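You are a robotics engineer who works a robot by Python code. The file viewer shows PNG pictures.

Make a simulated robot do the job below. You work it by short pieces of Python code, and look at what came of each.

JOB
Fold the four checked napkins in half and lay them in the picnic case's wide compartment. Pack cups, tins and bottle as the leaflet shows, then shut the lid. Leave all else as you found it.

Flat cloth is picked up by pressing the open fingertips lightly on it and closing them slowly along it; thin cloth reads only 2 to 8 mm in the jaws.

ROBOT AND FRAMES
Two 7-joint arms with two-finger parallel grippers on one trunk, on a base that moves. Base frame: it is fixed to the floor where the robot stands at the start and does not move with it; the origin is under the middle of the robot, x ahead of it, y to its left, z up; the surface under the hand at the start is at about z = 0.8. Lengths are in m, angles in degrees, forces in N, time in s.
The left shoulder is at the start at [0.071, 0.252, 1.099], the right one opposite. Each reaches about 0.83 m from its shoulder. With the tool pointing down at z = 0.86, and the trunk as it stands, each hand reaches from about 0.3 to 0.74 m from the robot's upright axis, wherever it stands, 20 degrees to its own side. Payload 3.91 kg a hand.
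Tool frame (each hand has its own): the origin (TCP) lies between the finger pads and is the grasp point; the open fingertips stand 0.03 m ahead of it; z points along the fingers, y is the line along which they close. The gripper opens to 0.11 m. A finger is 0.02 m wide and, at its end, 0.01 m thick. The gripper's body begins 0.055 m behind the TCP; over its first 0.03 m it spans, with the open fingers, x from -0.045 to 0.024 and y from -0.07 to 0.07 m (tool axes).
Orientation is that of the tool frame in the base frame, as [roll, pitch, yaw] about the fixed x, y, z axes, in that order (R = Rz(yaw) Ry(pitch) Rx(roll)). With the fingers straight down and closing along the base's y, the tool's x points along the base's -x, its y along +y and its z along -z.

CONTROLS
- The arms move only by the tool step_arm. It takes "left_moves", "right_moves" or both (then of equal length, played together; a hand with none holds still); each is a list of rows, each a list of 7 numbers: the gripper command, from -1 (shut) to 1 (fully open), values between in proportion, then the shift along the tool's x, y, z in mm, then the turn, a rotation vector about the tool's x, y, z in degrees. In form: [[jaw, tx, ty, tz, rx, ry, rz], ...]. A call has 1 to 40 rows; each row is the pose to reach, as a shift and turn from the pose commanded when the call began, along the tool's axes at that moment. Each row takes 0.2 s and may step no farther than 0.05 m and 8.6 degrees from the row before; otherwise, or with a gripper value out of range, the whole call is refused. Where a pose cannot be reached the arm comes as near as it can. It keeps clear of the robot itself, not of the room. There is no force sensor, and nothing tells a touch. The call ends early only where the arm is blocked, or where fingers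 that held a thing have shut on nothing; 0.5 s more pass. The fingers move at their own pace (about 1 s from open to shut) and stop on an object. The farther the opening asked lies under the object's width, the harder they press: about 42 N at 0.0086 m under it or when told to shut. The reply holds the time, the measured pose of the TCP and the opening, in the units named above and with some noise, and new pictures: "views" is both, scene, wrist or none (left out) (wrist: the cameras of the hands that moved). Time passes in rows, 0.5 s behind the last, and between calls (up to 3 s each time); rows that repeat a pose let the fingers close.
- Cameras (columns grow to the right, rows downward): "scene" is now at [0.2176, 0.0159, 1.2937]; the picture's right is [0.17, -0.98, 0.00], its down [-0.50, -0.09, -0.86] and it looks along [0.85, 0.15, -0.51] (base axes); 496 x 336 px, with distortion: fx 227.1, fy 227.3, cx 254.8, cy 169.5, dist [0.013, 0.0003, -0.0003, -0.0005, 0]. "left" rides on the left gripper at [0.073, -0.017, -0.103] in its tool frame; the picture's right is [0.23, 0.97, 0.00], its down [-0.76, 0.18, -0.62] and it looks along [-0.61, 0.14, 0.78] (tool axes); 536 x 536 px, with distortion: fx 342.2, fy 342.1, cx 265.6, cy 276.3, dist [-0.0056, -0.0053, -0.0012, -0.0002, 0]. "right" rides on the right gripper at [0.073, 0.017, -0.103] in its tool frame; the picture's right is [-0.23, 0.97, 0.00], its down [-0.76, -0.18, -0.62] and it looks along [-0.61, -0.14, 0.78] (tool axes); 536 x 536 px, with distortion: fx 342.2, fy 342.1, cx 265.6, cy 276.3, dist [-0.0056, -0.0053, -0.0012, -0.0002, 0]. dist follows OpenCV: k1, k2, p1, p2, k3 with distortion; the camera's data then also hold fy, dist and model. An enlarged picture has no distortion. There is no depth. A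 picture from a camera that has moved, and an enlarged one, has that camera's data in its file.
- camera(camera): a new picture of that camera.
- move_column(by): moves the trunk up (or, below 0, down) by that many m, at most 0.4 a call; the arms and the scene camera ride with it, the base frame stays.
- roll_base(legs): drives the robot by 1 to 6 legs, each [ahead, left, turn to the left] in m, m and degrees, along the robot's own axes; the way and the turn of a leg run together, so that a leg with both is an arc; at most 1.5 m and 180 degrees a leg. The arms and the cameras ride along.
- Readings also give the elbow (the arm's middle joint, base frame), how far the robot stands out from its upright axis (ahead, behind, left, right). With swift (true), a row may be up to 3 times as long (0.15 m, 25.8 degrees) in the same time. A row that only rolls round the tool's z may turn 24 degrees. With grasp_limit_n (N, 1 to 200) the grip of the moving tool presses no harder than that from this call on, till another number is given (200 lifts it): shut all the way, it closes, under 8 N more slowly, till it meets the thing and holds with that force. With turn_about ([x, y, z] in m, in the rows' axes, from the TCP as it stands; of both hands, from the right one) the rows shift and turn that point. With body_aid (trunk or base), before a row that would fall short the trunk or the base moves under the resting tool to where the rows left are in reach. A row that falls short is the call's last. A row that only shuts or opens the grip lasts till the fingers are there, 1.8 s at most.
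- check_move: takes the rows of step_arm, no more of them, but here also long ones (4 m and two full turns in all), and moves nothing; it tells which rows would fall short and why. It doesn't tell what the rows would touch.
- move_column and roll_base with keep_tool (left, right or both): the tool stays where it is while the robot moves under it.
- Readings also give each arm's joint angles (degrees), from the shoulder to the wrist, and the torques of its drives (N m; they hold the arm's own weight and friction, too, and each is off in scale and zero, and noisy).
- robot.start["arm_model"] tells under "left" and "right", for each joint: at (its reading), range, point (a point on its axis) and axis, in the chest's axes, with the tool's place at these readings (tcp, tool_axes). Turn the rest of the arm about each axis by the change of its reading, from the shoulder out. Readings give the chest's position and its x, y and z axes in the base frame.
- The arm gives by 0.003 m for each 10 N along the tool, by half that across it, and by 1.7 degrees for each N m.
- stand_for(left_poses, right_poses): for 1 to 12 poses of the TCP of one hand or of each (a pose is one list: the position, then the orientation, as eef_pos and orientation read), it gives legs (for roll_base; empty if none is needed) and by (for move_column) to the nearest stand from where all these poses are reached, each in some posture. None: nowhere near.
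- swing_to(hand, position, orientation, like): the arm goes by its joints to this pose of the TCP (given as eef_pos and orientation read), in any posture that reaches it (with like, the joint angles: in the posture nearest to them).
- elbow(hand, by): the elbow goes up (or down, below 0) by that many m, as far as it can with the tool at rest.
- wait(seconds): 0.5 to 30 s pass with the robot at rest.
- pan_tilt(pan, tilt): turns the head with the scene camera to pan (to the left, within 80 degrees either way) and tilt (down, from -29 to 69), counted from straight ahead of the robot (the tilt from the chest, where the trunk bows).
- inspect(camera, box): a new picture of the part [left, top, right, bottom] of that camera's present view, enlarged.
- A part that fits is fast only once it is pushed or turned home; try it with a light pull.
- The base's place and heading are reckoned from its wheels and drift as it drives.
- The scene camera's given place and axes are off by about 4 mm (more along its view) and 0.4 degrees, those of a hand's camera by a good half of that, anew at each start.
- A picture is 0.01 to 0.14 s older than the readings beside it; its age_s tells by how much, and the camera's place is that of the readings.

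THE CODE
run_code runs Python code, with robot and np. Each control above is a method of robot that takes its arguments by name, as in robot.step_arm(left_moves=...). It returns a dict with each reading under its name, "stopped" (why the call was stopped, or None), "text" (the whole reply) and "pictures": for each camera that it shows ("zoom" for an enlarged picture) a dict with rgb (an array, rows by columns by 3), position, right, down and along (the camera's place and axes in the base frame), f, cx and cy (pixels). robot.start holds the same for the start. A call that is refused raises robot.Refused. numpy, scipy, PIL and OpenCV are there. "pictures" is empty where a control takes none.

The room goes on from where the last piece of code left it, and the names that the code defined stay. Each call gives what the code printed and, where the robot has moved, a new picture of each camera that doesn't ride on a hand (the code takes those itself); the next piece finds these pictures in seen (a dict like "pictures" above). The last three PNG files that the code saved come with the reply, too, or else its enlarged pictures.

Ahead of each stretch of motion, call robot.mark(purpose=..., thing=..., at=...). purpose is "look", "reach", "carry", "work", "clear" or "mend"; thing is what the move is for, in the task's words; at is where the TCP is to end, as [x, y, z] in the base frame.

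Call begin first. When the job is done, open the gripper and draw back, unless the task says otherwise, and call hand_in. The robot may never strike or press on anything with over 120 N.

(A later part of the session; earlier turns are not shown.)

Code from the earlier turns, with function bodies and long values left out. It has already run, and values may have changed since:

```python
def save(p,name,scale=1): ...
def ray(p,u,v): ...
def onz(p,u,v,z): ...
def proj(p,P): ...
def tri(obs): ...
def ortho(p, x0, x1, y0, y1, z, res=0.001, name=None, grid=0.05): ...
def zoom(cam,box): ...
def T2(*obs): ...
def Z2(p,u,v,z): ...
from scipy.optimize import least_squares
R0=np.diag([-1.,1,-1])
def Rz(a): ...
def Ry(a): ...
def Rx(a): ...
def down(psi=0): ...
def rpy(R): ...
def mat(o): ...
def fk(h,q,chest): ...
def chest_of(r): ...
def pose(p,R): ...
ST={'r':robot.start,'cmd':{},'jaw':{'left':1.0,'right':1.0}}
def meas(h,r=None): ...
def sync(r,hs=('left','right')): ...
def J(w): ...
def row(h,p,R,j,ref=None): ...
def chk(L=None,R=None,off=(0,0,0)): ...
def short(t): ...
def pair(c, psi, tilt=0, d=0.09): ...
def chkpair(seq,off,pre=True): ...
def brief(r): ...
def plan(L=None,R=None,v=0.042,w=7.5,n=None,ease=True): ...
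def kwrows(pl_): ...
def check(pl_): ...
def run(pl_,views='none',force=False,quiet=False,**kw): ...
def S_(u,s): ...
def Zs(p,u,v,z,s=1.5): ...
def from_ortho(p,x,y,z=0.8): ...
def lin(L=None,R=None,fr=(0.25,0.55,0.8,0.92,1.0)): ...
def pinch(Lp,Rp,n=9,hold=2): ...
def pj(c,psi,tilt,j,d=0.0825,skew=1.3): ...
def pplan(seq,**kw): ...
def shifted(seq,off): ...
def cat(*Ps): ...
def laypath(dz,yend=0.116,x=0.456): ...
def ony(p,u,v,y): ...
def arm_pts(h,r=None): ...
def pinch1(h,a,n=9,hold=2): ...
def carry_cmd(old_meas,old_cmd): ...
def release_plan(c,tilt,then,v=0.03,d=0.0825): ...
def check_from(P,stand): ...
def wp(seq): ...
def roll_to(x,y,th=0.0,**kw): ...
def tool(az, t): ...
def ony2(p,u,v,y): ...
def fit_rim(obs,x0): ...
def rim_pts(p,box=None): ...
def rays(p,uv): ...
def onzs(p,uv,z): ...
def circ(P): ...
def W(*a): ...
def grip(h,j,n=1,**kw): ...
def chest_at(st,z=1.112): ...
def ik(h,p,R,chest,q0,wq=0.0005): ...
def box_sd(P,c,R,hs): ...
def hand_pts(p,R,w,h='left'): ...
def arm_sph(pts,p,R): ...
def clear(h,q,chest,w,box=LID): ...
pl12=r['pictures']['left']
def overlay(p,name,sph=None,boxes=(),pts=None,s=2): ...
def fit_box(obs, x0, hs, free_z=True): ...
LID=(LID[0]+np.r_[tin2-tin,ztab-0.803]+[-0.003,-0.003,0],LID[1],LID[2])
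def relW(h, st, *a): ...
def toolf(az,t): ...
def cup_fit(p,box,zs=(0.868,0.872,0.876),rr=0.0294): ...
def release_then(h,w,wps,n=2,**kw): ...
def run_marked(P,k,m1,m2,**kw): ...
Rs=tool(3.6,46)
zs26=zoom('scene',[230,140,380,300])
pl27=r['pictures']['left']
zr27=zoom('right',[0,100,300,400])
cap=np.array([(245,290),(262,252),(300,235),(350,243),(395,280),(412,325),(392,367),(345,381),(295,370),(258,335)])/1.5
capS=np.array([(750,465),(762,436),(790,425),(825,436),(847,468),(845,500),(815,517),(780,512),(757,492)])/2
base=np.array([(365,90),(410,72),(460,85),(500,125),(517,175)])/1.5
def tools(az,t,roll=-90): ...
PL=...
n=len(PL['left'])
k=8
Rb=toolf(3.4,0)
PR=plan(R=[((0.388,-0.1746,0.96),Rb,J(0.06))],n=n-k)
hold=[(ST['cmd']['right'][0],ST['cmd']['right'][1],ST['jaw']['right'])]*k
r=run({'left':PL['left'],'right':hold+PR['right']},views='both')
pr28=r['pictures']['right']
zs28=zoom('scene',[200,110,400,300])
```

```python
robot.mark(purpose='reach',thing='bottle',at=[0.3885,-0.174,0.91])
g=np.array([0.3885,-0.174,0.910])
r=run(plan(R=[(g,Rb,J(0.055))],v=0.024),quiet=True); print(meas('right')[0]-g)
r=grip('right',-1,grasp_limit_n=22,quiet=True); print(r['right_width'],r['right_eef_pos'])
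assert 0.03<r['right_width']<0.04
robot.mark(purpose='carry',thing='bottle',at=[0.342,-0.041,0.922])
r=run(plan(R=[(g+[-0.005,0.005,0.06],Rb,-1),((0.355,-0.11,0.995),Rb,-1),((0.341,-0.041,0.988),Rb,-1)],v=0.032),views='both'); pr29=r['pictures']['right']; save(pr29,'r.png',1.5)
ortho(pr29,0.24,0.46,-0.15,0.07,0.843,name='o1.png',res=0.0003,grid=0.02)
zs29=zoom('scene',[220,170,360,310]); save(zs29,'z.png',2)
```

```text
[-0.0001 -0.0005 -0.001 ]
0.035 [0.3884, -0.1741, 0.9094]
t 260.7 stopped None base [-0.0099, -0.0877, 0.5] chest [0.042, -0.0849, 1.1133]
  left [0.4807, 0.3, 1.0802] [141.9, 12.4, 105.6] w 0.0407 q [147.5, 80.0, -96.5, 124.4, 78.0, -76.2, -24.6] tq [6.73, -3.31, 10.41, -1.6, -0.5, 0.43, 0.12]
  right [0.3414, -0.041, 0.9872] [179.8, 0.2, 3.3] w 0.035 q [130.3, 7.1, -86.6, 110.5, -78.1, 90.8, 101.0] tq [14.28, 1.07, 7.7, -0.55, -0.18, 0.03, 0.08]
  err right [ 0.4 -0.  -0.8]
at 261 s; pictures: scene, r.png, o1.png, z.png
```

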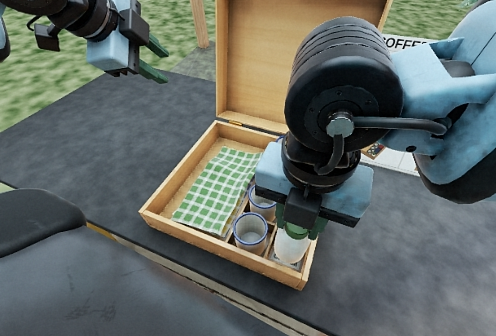

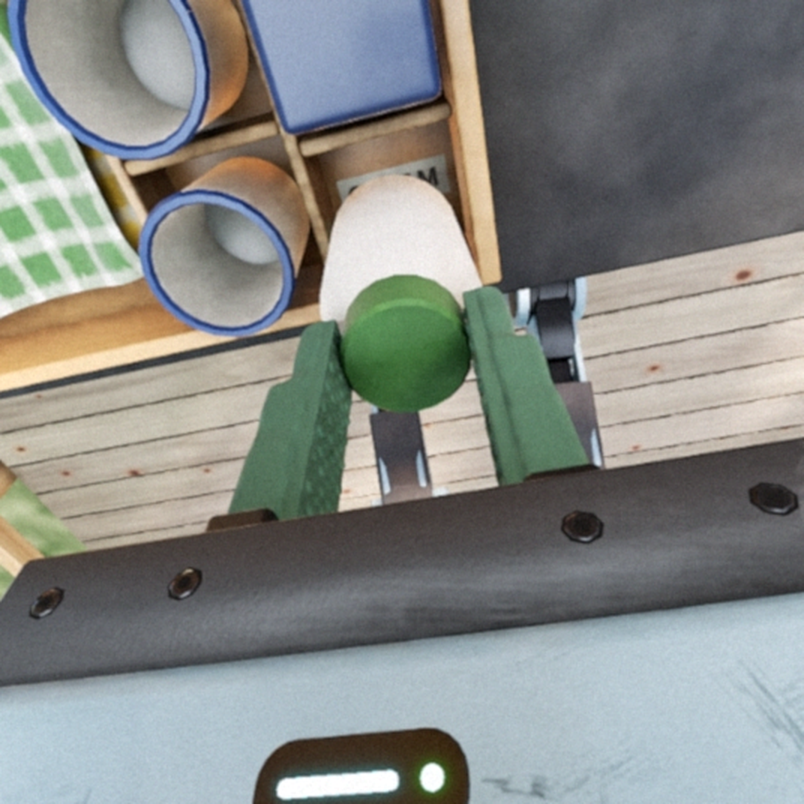

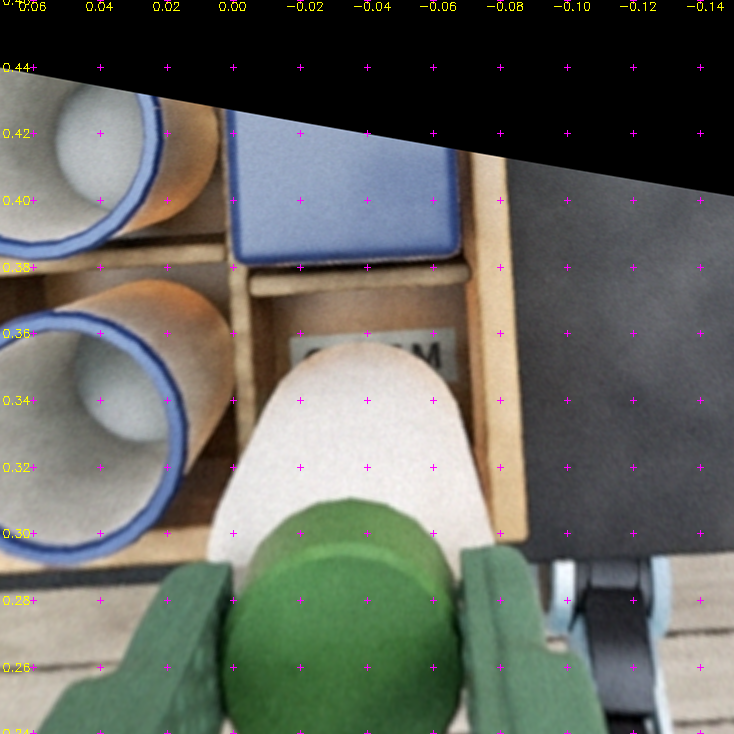

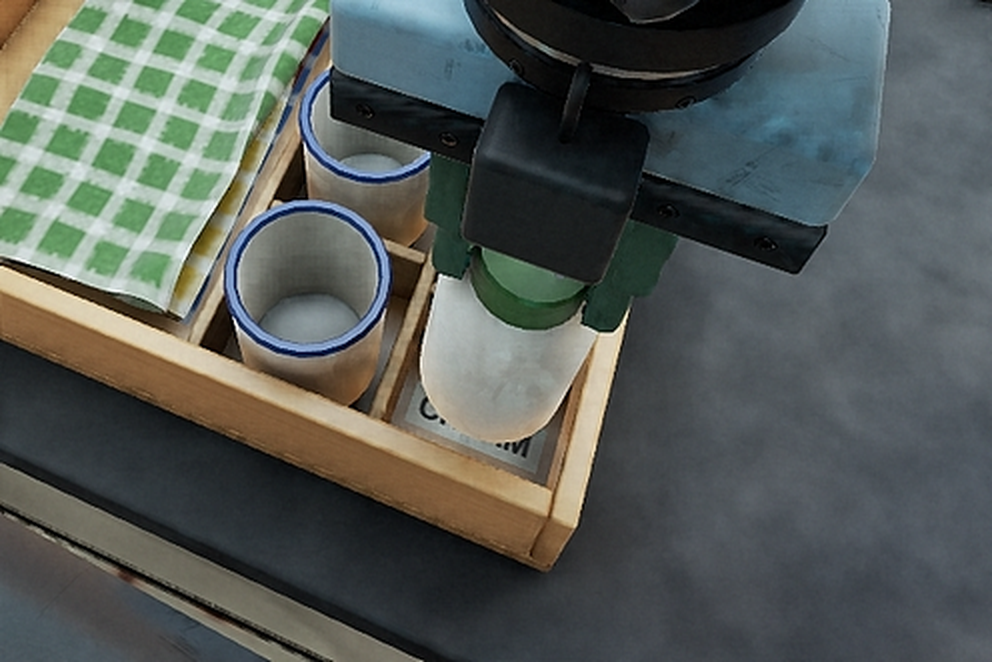

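```python
r=run(plan(R=[((0.342,-0.0402,0.965),Rb,-1),((0.342,-0.0402,0.920),Rb,-1)],v=0.016),views='wrist'); save(r['pictures']['right'],'r.png',1.2)
```

```text
t 262.3 stopped None base [-0.0099, -0.0877, 0.5] chest [0.0418, -0.0848, 1.1134]
  left [0.4806, 0.3002, 1.0803] [141.9, 12.4, 105.6] w 0.0407 q [147.5, 80.0, -96.5, 124.4, 78.0, -76.2, -24.6] tq [6.73, -3.93, 10.13, -1.83, -0.59, 0.41, 0.13]
  right [0.3421, -0.0398, 0.9213] [180.0, 0.1, 3.4] w 0.035 q [124.4, 6.8, -92.9, 111.9, -86.2, 86.1, 101.9] tq [13.71, -0.32, 6.44, 1.03, -0.04, 0.28, 0.15]
  err right [0.1 0.4 1.3]
at 262 s; pictures: scene, r.png
```

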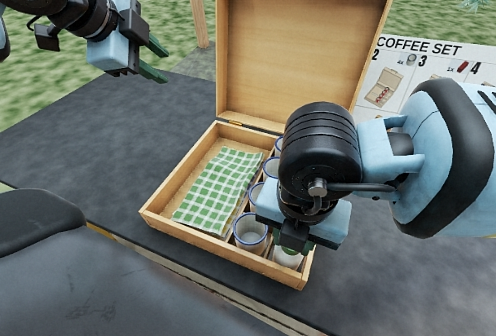

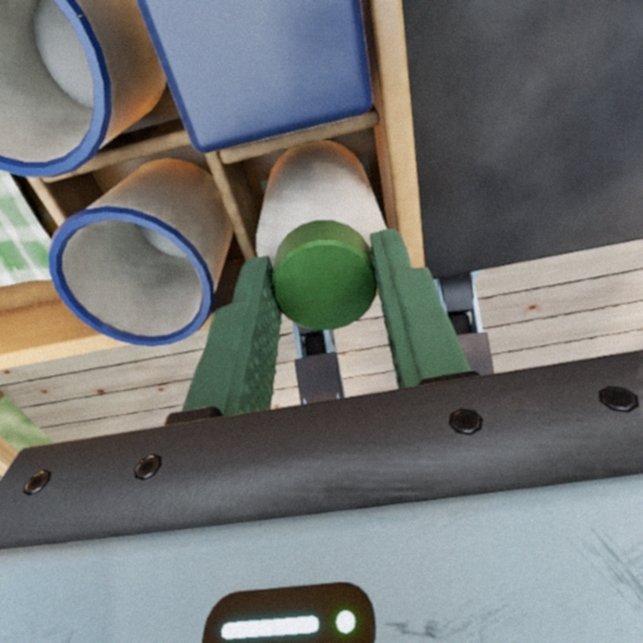

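```python
robot.mark(purpose='clear',thing='bottle',at=[0.40,-0.32,1.02])
P=release_then('right',0.055,[((0.342,-0.042,0.975),Rb,J(0.06)),((0.37,-0.16,1.015),Rb,J(0.08)),((0.40,-0.32,1.02),Rb,1.0)],v=0.042)
r=run(P,views='scene',quiet=True)
zs30=zoom('scene',[130,110,350,300]); save(zs30,'z.png',2)
zs31=zoom('scene',[165,135,275,245]); save(zs31,'z2.png',2)
ortho(zs31,0.29,0.63,0.05,0.28,0.825,name='o1.png',res=0.0004,grid=0.02)
```

```text
at 265 s; pictures: scene, z.png, z2.png, o1.png
```

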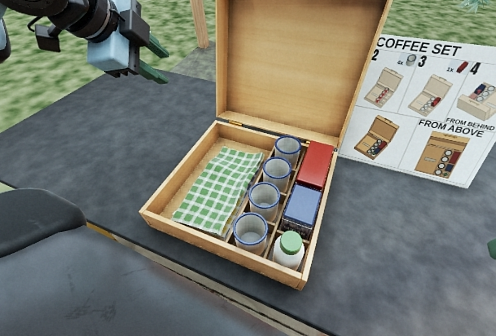

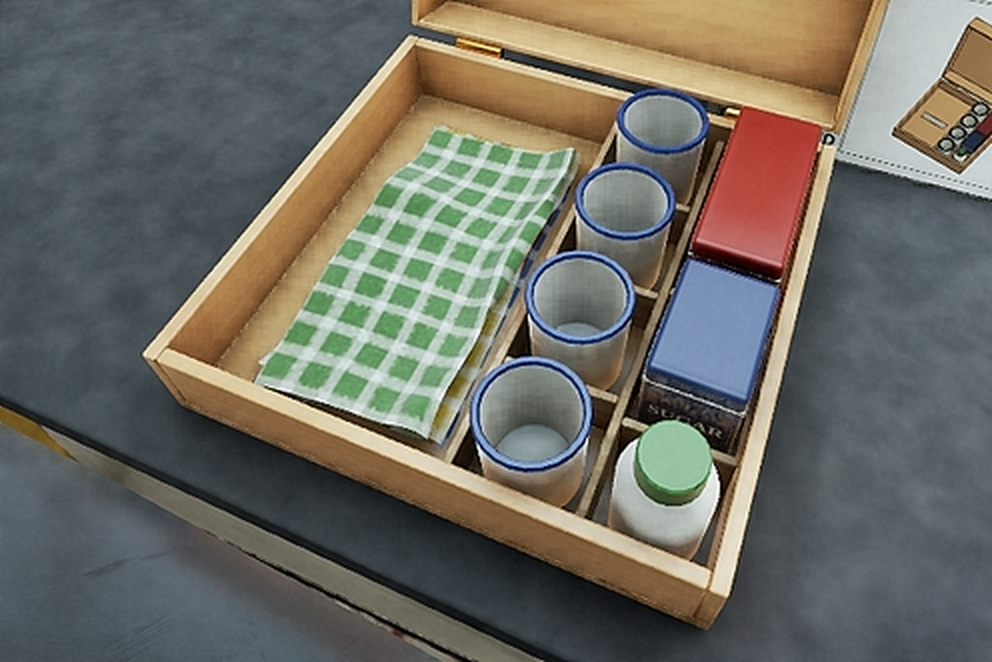

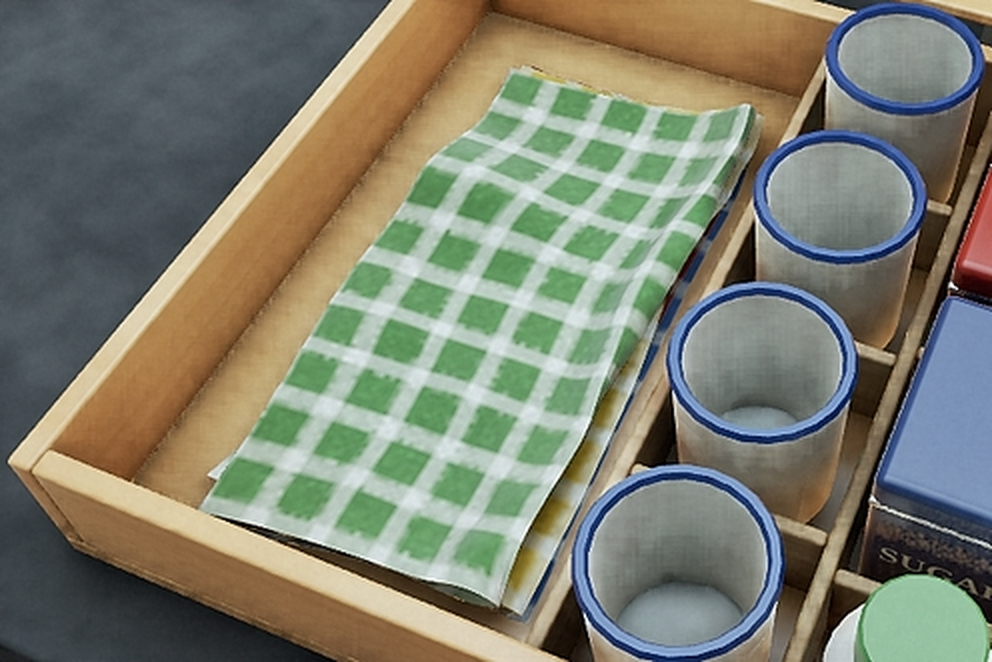

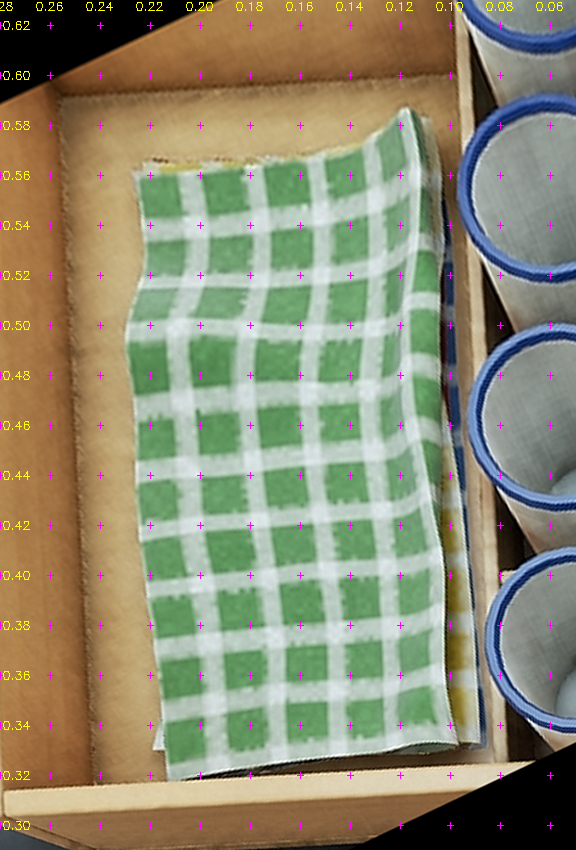

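```python
pl32=robot.camera(camera='left')['pictures']['left']; save(pl32,'l.png',1.5)
uv=proj(pl32,[[0.33,0.10,0.82],[0.58,0.11,0.83],[0.56,0.22,0.82],[0.32,0.21,0.82]]); print(uv)
ortho(pl32,0.29,0.63,0.05,0.28,0.825,name='o1.png',res=0.0004,grid=0.02)
```

```text
[[-252.1637  185.6083]
 [ 116.947   210.4444]
 [ 129.1336  115.4078]
 [-308.8603   15.9047]]
at 265 s; pictures: l.png, o1.png
```

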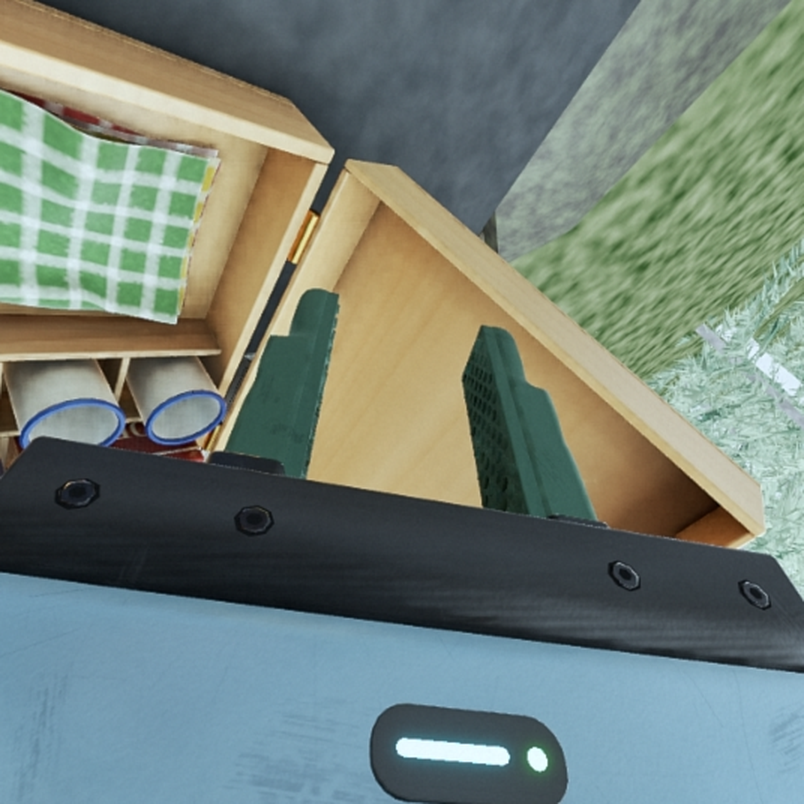

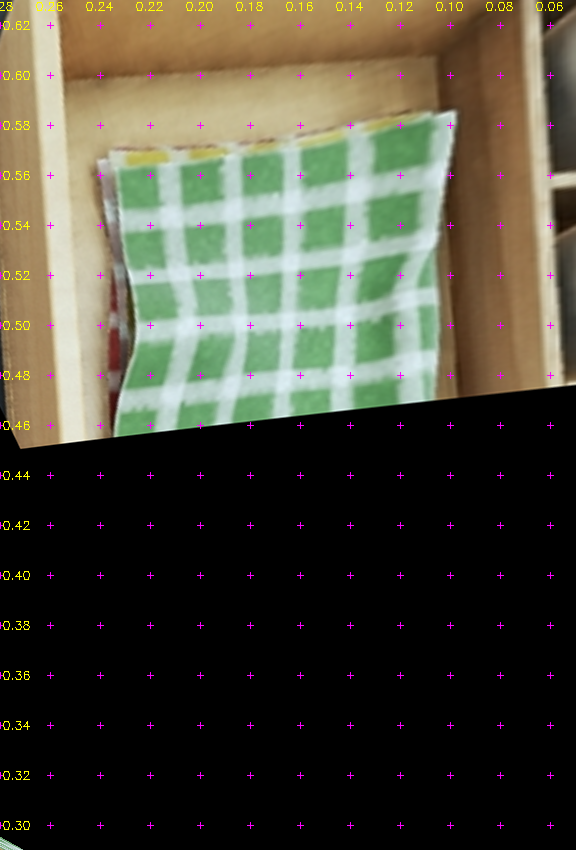

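```python
robot.mark(purpose='look',thing="lid's handle",at=[0.48,0.30,1.08])
r=robot.pan_tilt(pan=16,tilt=33); ST['r']=r
ps33=r['pictures']['scene']
uv=proj(ps33,[[0.75,0.11,1.19]])[0]; print(uv)
zs33=zoom('scene',[uv[0]-45,max(0,uv[1]-30),uv[0]+45,uv[1]+35]); save(zs33,'z.png',2)
overlay(ps33,'a.png',None,[LID])
zs34=zoom('scene',[150,30,380,250]); save(zs34,'z2.png',2)
```

```text
[252.2059  74.3835]
at 266 s; pictures: scene, z.png, a.png, z2.png
```

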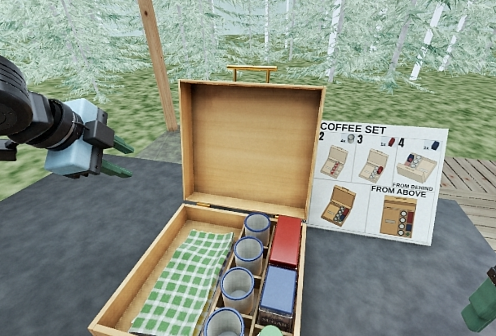

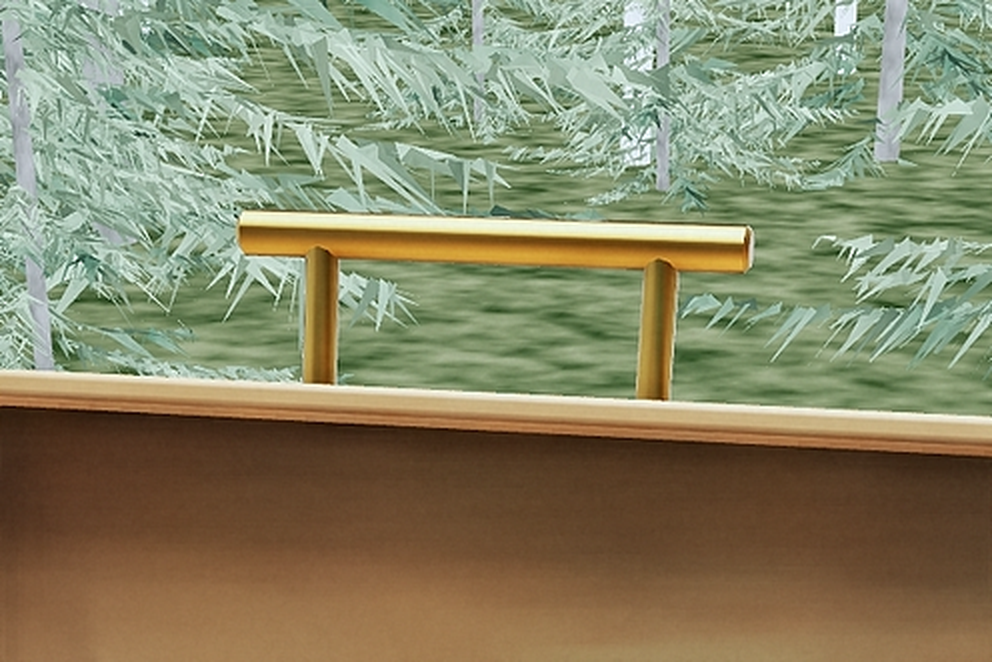

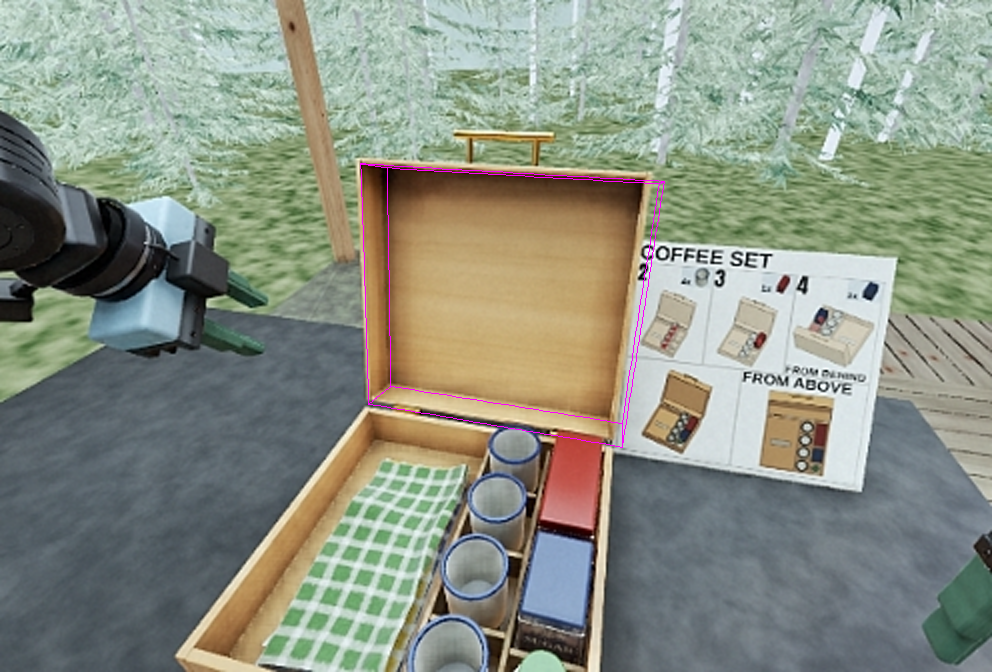

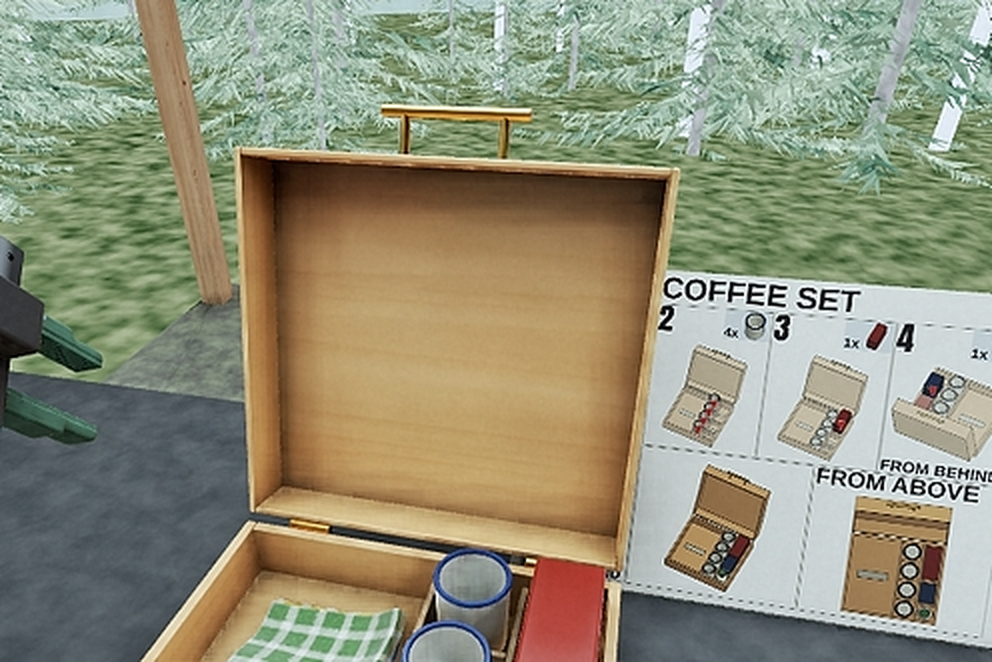

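```python
zl35=zoom('left',[160,50,320,210]); save(zl35,'z.png',2)
def case_pts(x,D):
    # x: rear-left top outer corner (3), yaw, lid angle ; D: depth,width,wall h,hinge back,hinge up,lid h,bar radial,bar normal
    o=np.array(x[:3]); Rc_=Rz(x[3]); L,Wd,H,eb,eu,LH,br,bn=D
    C=lambda a,b,c:o+Rc_@np.array([a,b,c])
    hg=np.array([eb,0,eu]); Rl=Ry(x[4])
    Ld=lambda a,b,c:o+Rc_@(hg+Rl@(np.array([a,b,c+0.001])-hg))
    return dict(rl=C(0,0,0),rr=C(0,-Wd,0),fl=C(-L,0,0),fr=C(-L,-Wd,0),flb=C(-L,0,-H),frb=C(-L,-Wd,-H),rlb=C(0,0,-H),
      lbl=Ld(0,0,0),lbr=Ld(0,-Wd,0),ltl=Ld(-L,0,0),ltr=Ld(-L,-Wd,0),lblb=Ld(0,0,LH),ltlb=Ld(-L,0,LH),
      barl=Ld(-L-br,-Wd/2+0.0625,bn),barr=Ld(-L-br,-Wd/2-0.0625,bn),bar=Ld(-L-br,-Wd/2,bn),hinge=C(eb,-Wd/2,eu))
obsS=[(zs34,u,v,k) for k,(u,v) in dict(rl=(247,521),rr=(621,587),lbl=(251,513),lbr=(622,576),ltl=(234,148),ltr=(680,167)).items()]+[(zs30,u,v,k) for k,(u,v) in dict(fl=(142,355),fr=(727,599),rl=(411,36),rr=(836,146),flb=(184,406),frb=(708,630)).items()]+[(zs33,239,232,'barl'),(zs33,752,250,'barr')]
obsS=[(p,S_(u,2),S_(v,2),k) for p,u,v,k in obsS]
obsL=[(pl32,S_(u,1.5),S_(v,1.5),k) for k,(u,v) in dict(rl=(334,153),rlb=(293,102),lbl=(348,160),lblb=(398,166),ltl=(764,534),ltlb=(762,486)).items()]
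D0=np.array([0.322,0.343,0.064,0.005,0.001,0.066,0.04,0.03]); sd=np.array([0.003,0.003,0.003,0.003,0.002,0.005,0.02,0.012])
def res(z):
    D=z[:8]; xs=z[8:13]; xl=np.r_[z[13:16],z[16],xs[4]]
    A=case_pts(xs,D); B=case_pts(xl,D); out=[]
    for p,u,v,k in obsS: out+=list((proj(p,A[k])[0]-[u,v])*500/p['f'])
    for p,u,v,k in obsL: out+=list((proj(p,B[k])[0]-[u,v])*500/p['f'])
    return np.r_[out,(D-D0)/sd,(xl[3]-xs[3])/0.3,(xl[2]-0.868)/0.003]
s=least_squares(res,np.r_[D0,0.61,0.28,0.865,3.4,106,0.615,0.285,0.868,3.4],x_scale=np.r_[sd,[0.01]*3,1,1,[0.01]*3,1])
print(s.x[:8],s.x[8:13],s.x[13:]); print(np.round(s.fun,1))
Dfit=s.x[:8]; xsS=s.x[8:13]; xsL=np.r_[s.x[13:17],xsS[4]]
for nm,x in(('scene',xsS),('left',xsL)):
    A=case_pts(x,Dfit); B=case_pts(np.r_[x[:4],0],Dfit); print(nm,'hinge',A['hinge'],'bar',A['bar'],'bar shut',B['bar'],np.linalg.norm(A['bar']-A['hinge']))
```

```text
[0.3216 0.3444 0.0616 0.0047 0.0012 0.0611 0.0346 0.0344] [  0.6134   0.2766   0.8623   3.2761 104.8117] [0.6154 0.2802 0.8643 3.7034]
[ 1.1 -0.3 -0.8 -3.1 -0.5 -0.7 -0.7 -2.1 -0.3 -0.8  0.8  2.8  1.1  1.6  0.3  0.3 -0.9 -0.4 -0.4  1.6 -1.7 -0.2 -0.3  0.1 -1.1 -0.3  2.5  0.4  2.2
 -0.8 -1.4  0.  -0.5 -0.5 -0.4  1.6  1.5  0.3 -1.8 -0.2 -0.1  0.5 -0.8 -0.1  0.1 -1.  -0.3  0.4  1.4 -1.2]
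scene hinge [0.6279 0.105  0.8636] bar [0.753  0.1121 1.2037] bar shut [0.2676 0.0843 0.8978] 0.36249856522116075
left hinge [0.6312 0.1087 0.8655] bar [0.7562 0.1167 1.2057] bar shut [0.2711 0.0853 0.8997] 0.36249856522116086
at 266 s; pictures: z.png
```

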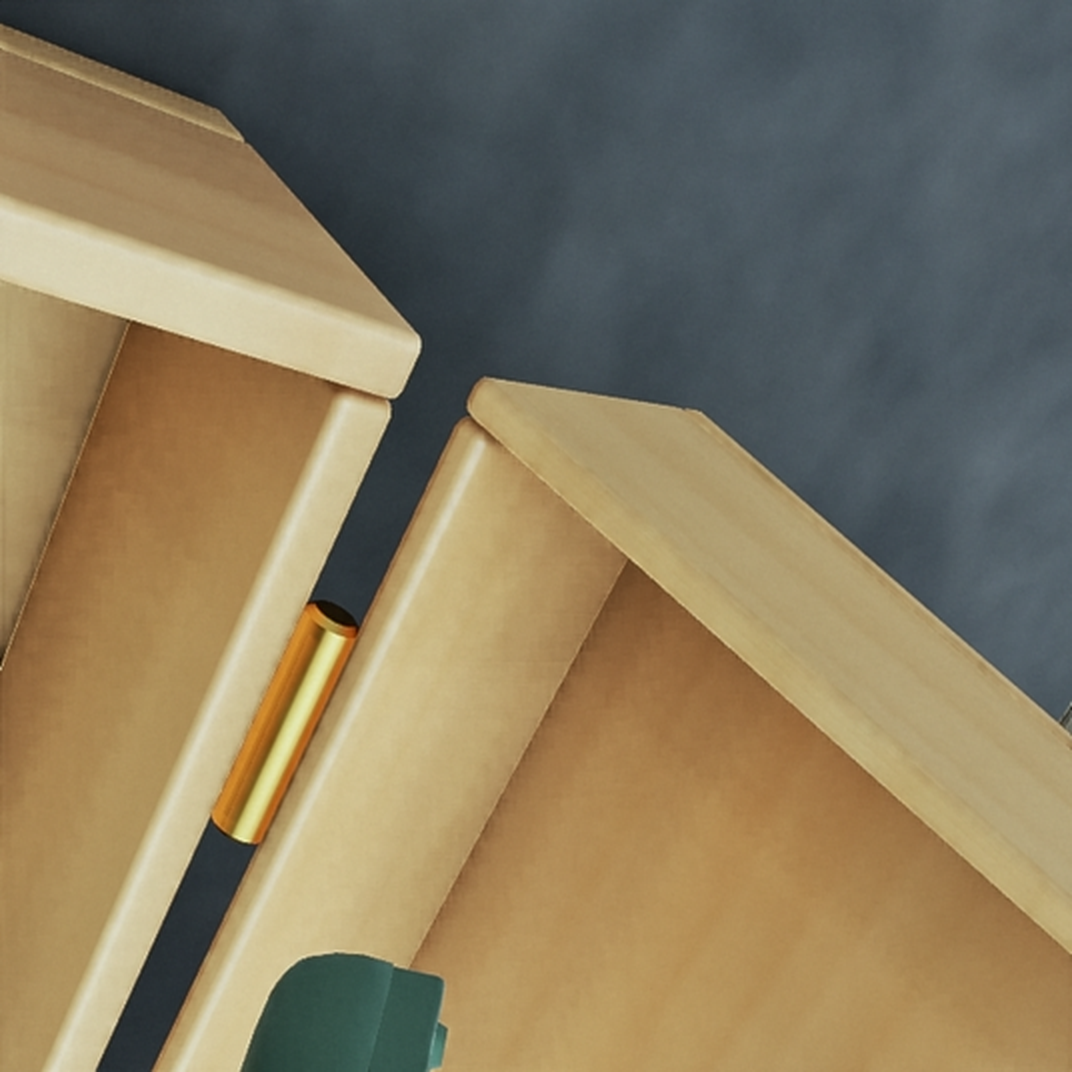

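```python
HG=np.array([0.6312,0.1087,0.8655]); YAW=3.6; BV=np.array([-0.3609,0,0.0342])
def bar_at(phi): return HG+Rz(YAW)@Ry(phi)@BV
def tpitch(phi): return np.interp(phi,[0,60,105],[50,46,42])
def lid_pose(phi,pro=0.018):
    R=tools(YAW,tpitch(phi)); return bar_at(phi)-(0.03-pro)*R[:,2],R
print(bar_at(104.8),bar_at(0))
p_,R_=lid_pose(104.8)
pre=[((0.56,0.20,1.27),tools(YAW,42,-85)),(p_-0.07*R_[:,2],R_),(p_,R_)]
now=tuple(ST['r']['robot x, y, heading'])
for mid in(70,60):
    print(mid,check({'left':W(*pre,*[lid_pose(f) for f in np.linspace(100,mid,5)])}))
    for bx in(-0.18,-0.22,-0.26):
        print('  ',bx,check_from({'left':W(((bx+0.55,0.2,1.22),tools(YAW,45)),*[lid_pose(f) for f in np.linspace(mid,-1,8)],(lid_pose(0)[0]-0.05*lid_pose(0)[1][:,2],lid_pose(0)[1]))},(bx,now[1],now[2])))
print('behind',Zs(pl12,10,445,0.0,1.8))
```

```text
[0.7562 0.1166 1.2057] [0.271  0.086  0.8997]
70 every row is in reach
   -0.18 left hand would fall short: row 10 (row 10: joint 4 at its end (1 is at the shoulder); short by 0.049 m and 0.0 degrees; the last pose is in reach with the trunk moved by 0.1 m)
   -0.22 left hand would fall short: row 10 (row 10: joint 4 at its end (1 is at the shoulder); short by 0.003 m and 0.0 degrees; the last pose is in reach with the trunk moved by 0.05 m)
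   -0.26 left hand would fall short: row 2 (row 2: the arm is stretched; short by 0.006 m and 0.0 degrees; another posture of the arm reaches the last pose)
60 every row is in reach
   -0.18 left hand would fall short: row 10 (row 10: joint 4 at its end (1 is at the shoulder); short by 0.049 m and 0.0 degrees; the last pose is in reach with the trunk moved by 0.1 m)
   -0.22 left hand would fall short: row 10 (row 10: joint 4 at its end (1 is at the shoulder); short by 0.003 m and 0.0 degrees; the last pose is in reach with the trunk moved by 0.05 m)
   -0.26 every row is in reach
behind [-1.8072 -0.1952  0.    ]
at 266 s; pictures: scene
```

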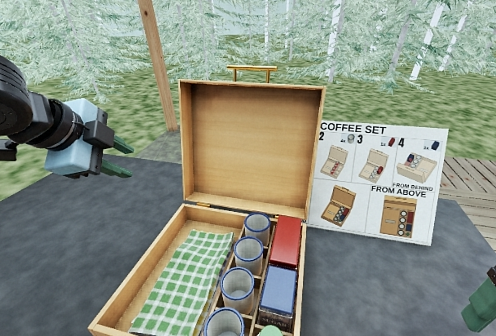

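```python
robot.mark(purpose='reach',thing="lid's handle",at=list(p_))
r=run(plan(L=[((0.56,0.21,1.24),tools(YAW,42,-83),J(0.035)),(p_-0.06*R_[:,2],R_,J(0.032))],v=0.042),views='both')
pl36=r['pictures']['left']; A=case_pts(xsL,Dfit)
overlay(pl36,'l.png',None,[],np.array([A['barl'],A['barr'],A['bar'],A['ltl'],A['ltr']]),s=2)
uv=proj(r['pictures']['scene'],[A['bar']])[0]
zs36=zoom('scene',[uv[0]-60,max(0,uv[1]-55),uv[0]+45,uv[1]+25]); save(zs36,'z.png',2)
```

```text
t 269.3 stopped None base [-0.0099, -0.0877, 0.5] chest [0.0419, -0.0846, 1.1128]
  left [0.7091, 0.1131, 1.2579] [137.9, 0.1, 93.7] w 0.0319 q [147.6, 17.4, -86.6, 49.6, 78.6, -81.9, -54.8] tq [13.96, 0.53, 7.08, -1.05, -0.55, 0.52, 0.14]
  right [0.4001, -0.3207, 1.0193] [-179.8, 0.1, 3.4] w 0.1098 q [129.4, 55.9, -81.1, 123.7, -75.6, 100.9, 66.7] tq [12.69, -1.31, 6.11, -0.22, -0.02, 0.02, 0.05]
  err left [ 0.9903 -0.4387 -1.2818]
at 269 s; pictures: scene, l.png, z.png
```

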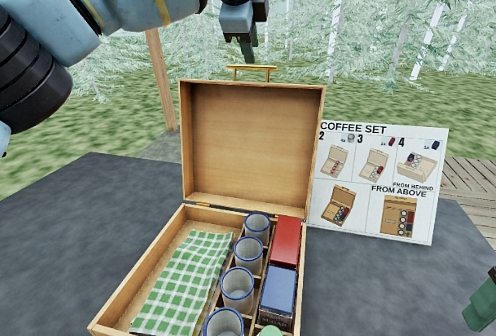

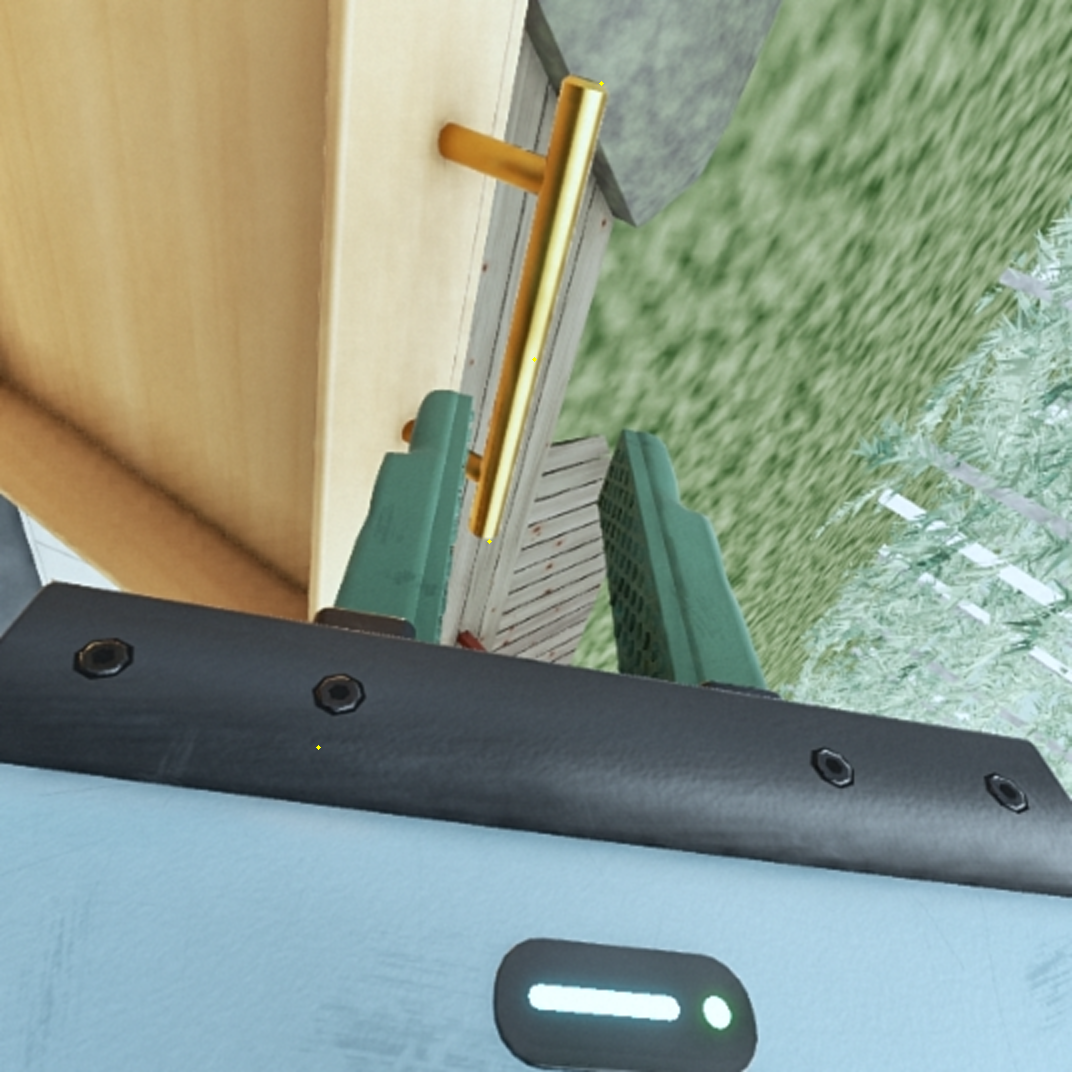

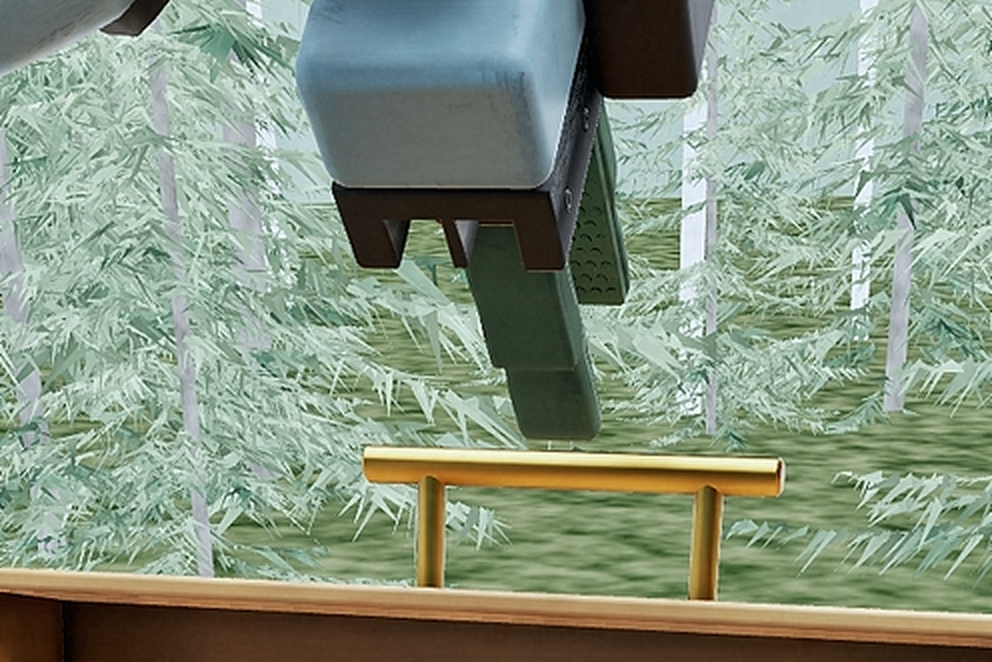

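```python
ey=Rz(YAW)@np.array([0,1,0.])
def resb(x):
    hl=x[3]
    o=list(proj(pl36,x[:3]+hl*ey)[0]-[S_(586,2),S_(87,2)])+list(proj(pl36,x[:3]-hl*ey)[0]-[S_(483,2),S_(531,2)])
    return np.r_[o,(hl-0.0625)/0.001]
sb=least_squares(resb,np.r_[bar_at(104.8),0.0625],x_scale=0.001); print(sb.x,sb.fun)
B0=sb.x[:3]; v=Rz(-YAW)@(B0-HG); print('radius',np.hypot(v[0],v[2]),'side',v[1],'phi',np.degrees(np.arctan2(v[2],-v[0])-np.arctan2(BV[2],-BV[0])))
print('in tool frame',R_.T@(B0-bar_at(104.8)))
```

```text
[0.7594 0.1152 1.1987 0.0625] [ 0.2842  0.067  -0.4268 -0.1004  0.    ]
radius 0.35702115690481884 side -0.001583416212888537 phi 105.64898911852907
in tool frame [-0.0016 -0.0024  0.0073]
at 269 s; pictures: none, as the robot has not moved
```

```python
pg=p_+R_@np.array([-0.001,-0.002,0.0])
r=run(plan(L=[(pg,R_,J(0.028))],v=0.02),views='wrist'); pl37=r['pictures']['left']
overlay(pl37,'l.png',None,[],np.array([B0+0.0625*ey,B0-0.0625*ey,B0,bar_at(104.8)+0.0625*ey,bar_at(104.8)-0.0625*ey]),s=2)
```

```text
t 270.8 stopped None base [-0.0099, -0.0877, 0.5] chest [0.0419, -0.0846, 1.1128]
  left [0.7477, 0.1151, 1.2121] [137.8, 0.0, 93.7] w 0.0289 q [142.3, 14.0, -86.6, 41.8, 76.4, -76.2, -58.3] tq [14.54, 0.71, 6.28, -0.49, -0.48, 0.54, 0.12]
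  right [0.4001, -0.3208, 1.0193] [-179.8, 0.1, 3.4] w 0.1098 q [129.4, 55.9, -81.1, 123.7, -75.5, 100.9, 66.7] tq [12.15, -2.29, 6.47, -0.62, -0.13, 0.06, 0.14]
  err left [ 0.9281  0.1308 -1.1668]
at 271 s; pictures: scene, l.png
```

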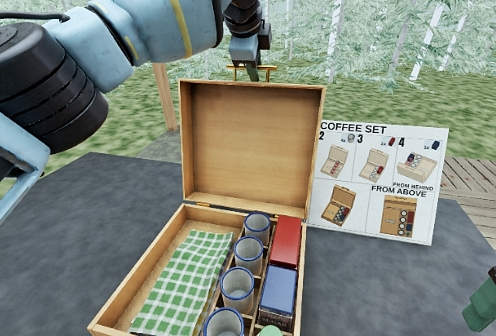

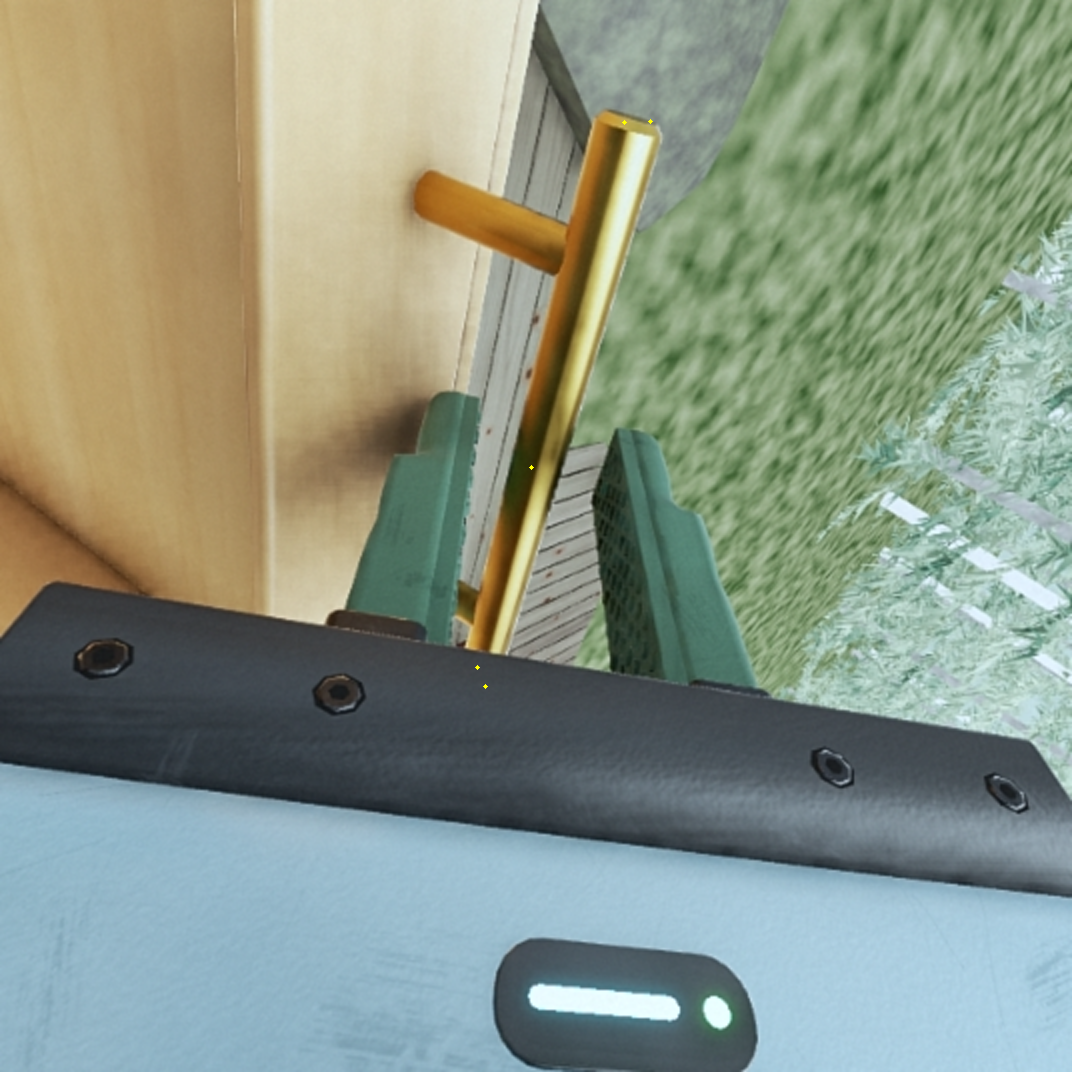

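```python
pg2=pg+0.005*R_[:,2]
r=run({'left':[(pg+0.003*R_[:,2],R_,J(0.022)),(pg2,R_,J(0.018)),(pg2,R_,-1),(pg2,R_,-1),(pg2,R_,-1),(pg2,R_,-1),(pg2,R_,-1)]},grasp_limit_n=6)
assert 0.007<r['left_width']<0.015
pro0=0.03-(R_.T@(B0-pg2))[2]; print('protrusion',pro0)
v=Rz(-YAW)@(B0-HG); th0=np.degrees(np.arctan2(v[2],-v[0])); rad0=np.hypot(v[0],v[2]); thE=np.degrees(np.arctan2(0.038,0.358))
def lid_pose2(phi):
    f=phi/105; th=thE+(th0-thE)*f; rad=0.360+(rad0-0.360)*f; pro=0.018+(pro0-0.018)*f**2
    b=HG+Rz(YAW)@np.array([-rad*np.cos(np.radians(th)),v[1],rad*np.sin(np.radians(th))])
    R=tools(YAW,tpitch(phi)); return b-(0.03-pro)*R[:,2],R
print(lid_pose2(105)[0]-pg2)
robot.mark(purpose='work',thing='lid: pull it forward by the handle',at=list(lid_pose2(60)[0]))
phis=[104,102,99,95.5,91.5,87.5,83.5,79.5,75.5,71.5,67.5,64,61.5,60]
P={'left':[lid_pose2(f)+(-1,) for f in phis[:6]]}
r=run(P,views='both'); save(r['pictures']['left'],'l.png',1.5)
```

```text
t 277.4 stopped None base [-0.0099, -0.0877, 0.5] chest [0.0413, -0.0848, 1.1127]
  left [0.7493, 0.1149, 1.2075] [138.3, 0.1, 93.8] w 0.0114 q [141.9, 13.5, -86.5, 40.8, 76.5, -76.1, -58.7] tq [16.58, 0.75, 7.55, -1.56, -1.36, 1.79, 0.02]
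  right [0.3996, -0.3208, 1.0195] [-179.8, 0.1, 3.4] w 0.1098 q [129.4, 55.9, -81.1, 123.7, -75.5, 100.9, 66.7] tq [12.03, -1.83, 6.24, -0.66, -0.11, 0.07, 0.15]
  err left [-0.8121 -0.2793 -2.0522]
protrusion 0.01574048085064534
[-0.0003 -0.0006 -0.0003]
t 279.1 stopped None base [-0.0099, -0.0877, 0.5] chest [0.0418, -0.085, 1.1129]
  left [0.6449, 0.1074, 1.2335] [136.3, 0.0, 93.9] w 0.0095 q [149.1, 29.6, -88.7, 78.5, 77.5, -83.8, -37.9] tq [10.97, -0.47, 7.53, -1.44, 0.36, -0.3, -0.09]
  right [0.4, -0.321, 1.019] [-179.8, 0.1, 3.4] w 0.1098 q [129.3, 56.0, -81.1, 123.7, -75.6, 100.8, 66.7] tq [13.13, -2.62, 6.49, -0.38, -0.09, 0.09, 0.16]
  err left [ 0.7651 -0.5272  1.3393]
at 279 s; pictures: scene, l.png
```

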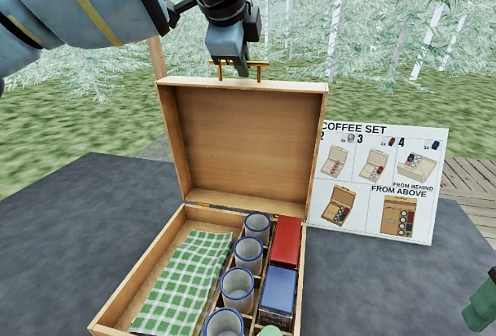

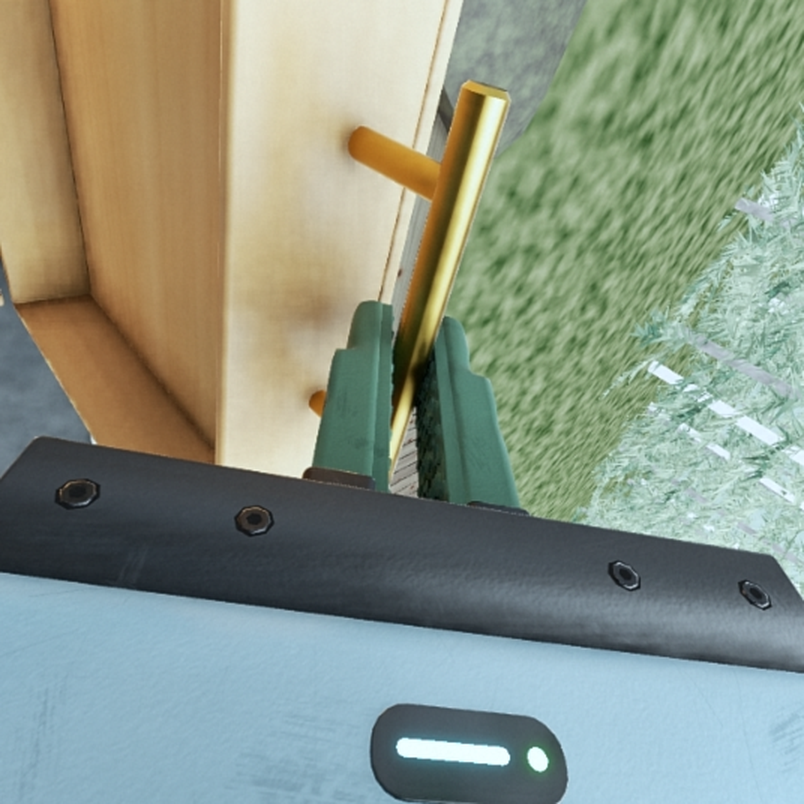

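```python
def bar_depth(p,r_=None,rad=0.0055,rows=(90,110,130,150)):
    # silhouette of the brass bar on some picture rows -> position in the tool frame
    im=p['rgb'].astype(int); out=[]
    for v_ in rows:
        line=im[v_]; gold=(line[:,0]-line[:,2]>45)|(line.sum(1)>690)
        out.append((v_,))
    return out
zb=zoom('left',[200,30,380,330]); save(zb,'z.png',2)
ps_=seen['scene']; uv=proj(ps_,[meas('left')[0]])[0]
zs38=zoom('scene',[uv[0]-45,max(0,uv[1]-25),uv[0]+45,uv[1]+40]); 
pT,RT=meas('left')
overlay(zs38,'z2.png',None,[],np.array([pT+RT@np.array([0.0,0,z]) for z in(0.005,0.01,0.015,0.02,0.025)]+[pT+RT@np.array([x,y,0.03]) for x in(-0.01,0.01) for y in(-0.005,-0.015)]),s=2)
overlay(r['pictures']['left'],'l.png',None,[],np.array([pT+RT@np.array([x,0,z]) for z in(0.01,0.02) for x in(0.0625,0.04,0,-0.04)]),s=2)
```

```text
at 279 s; pictures: z.png, z2.png, l.png
```

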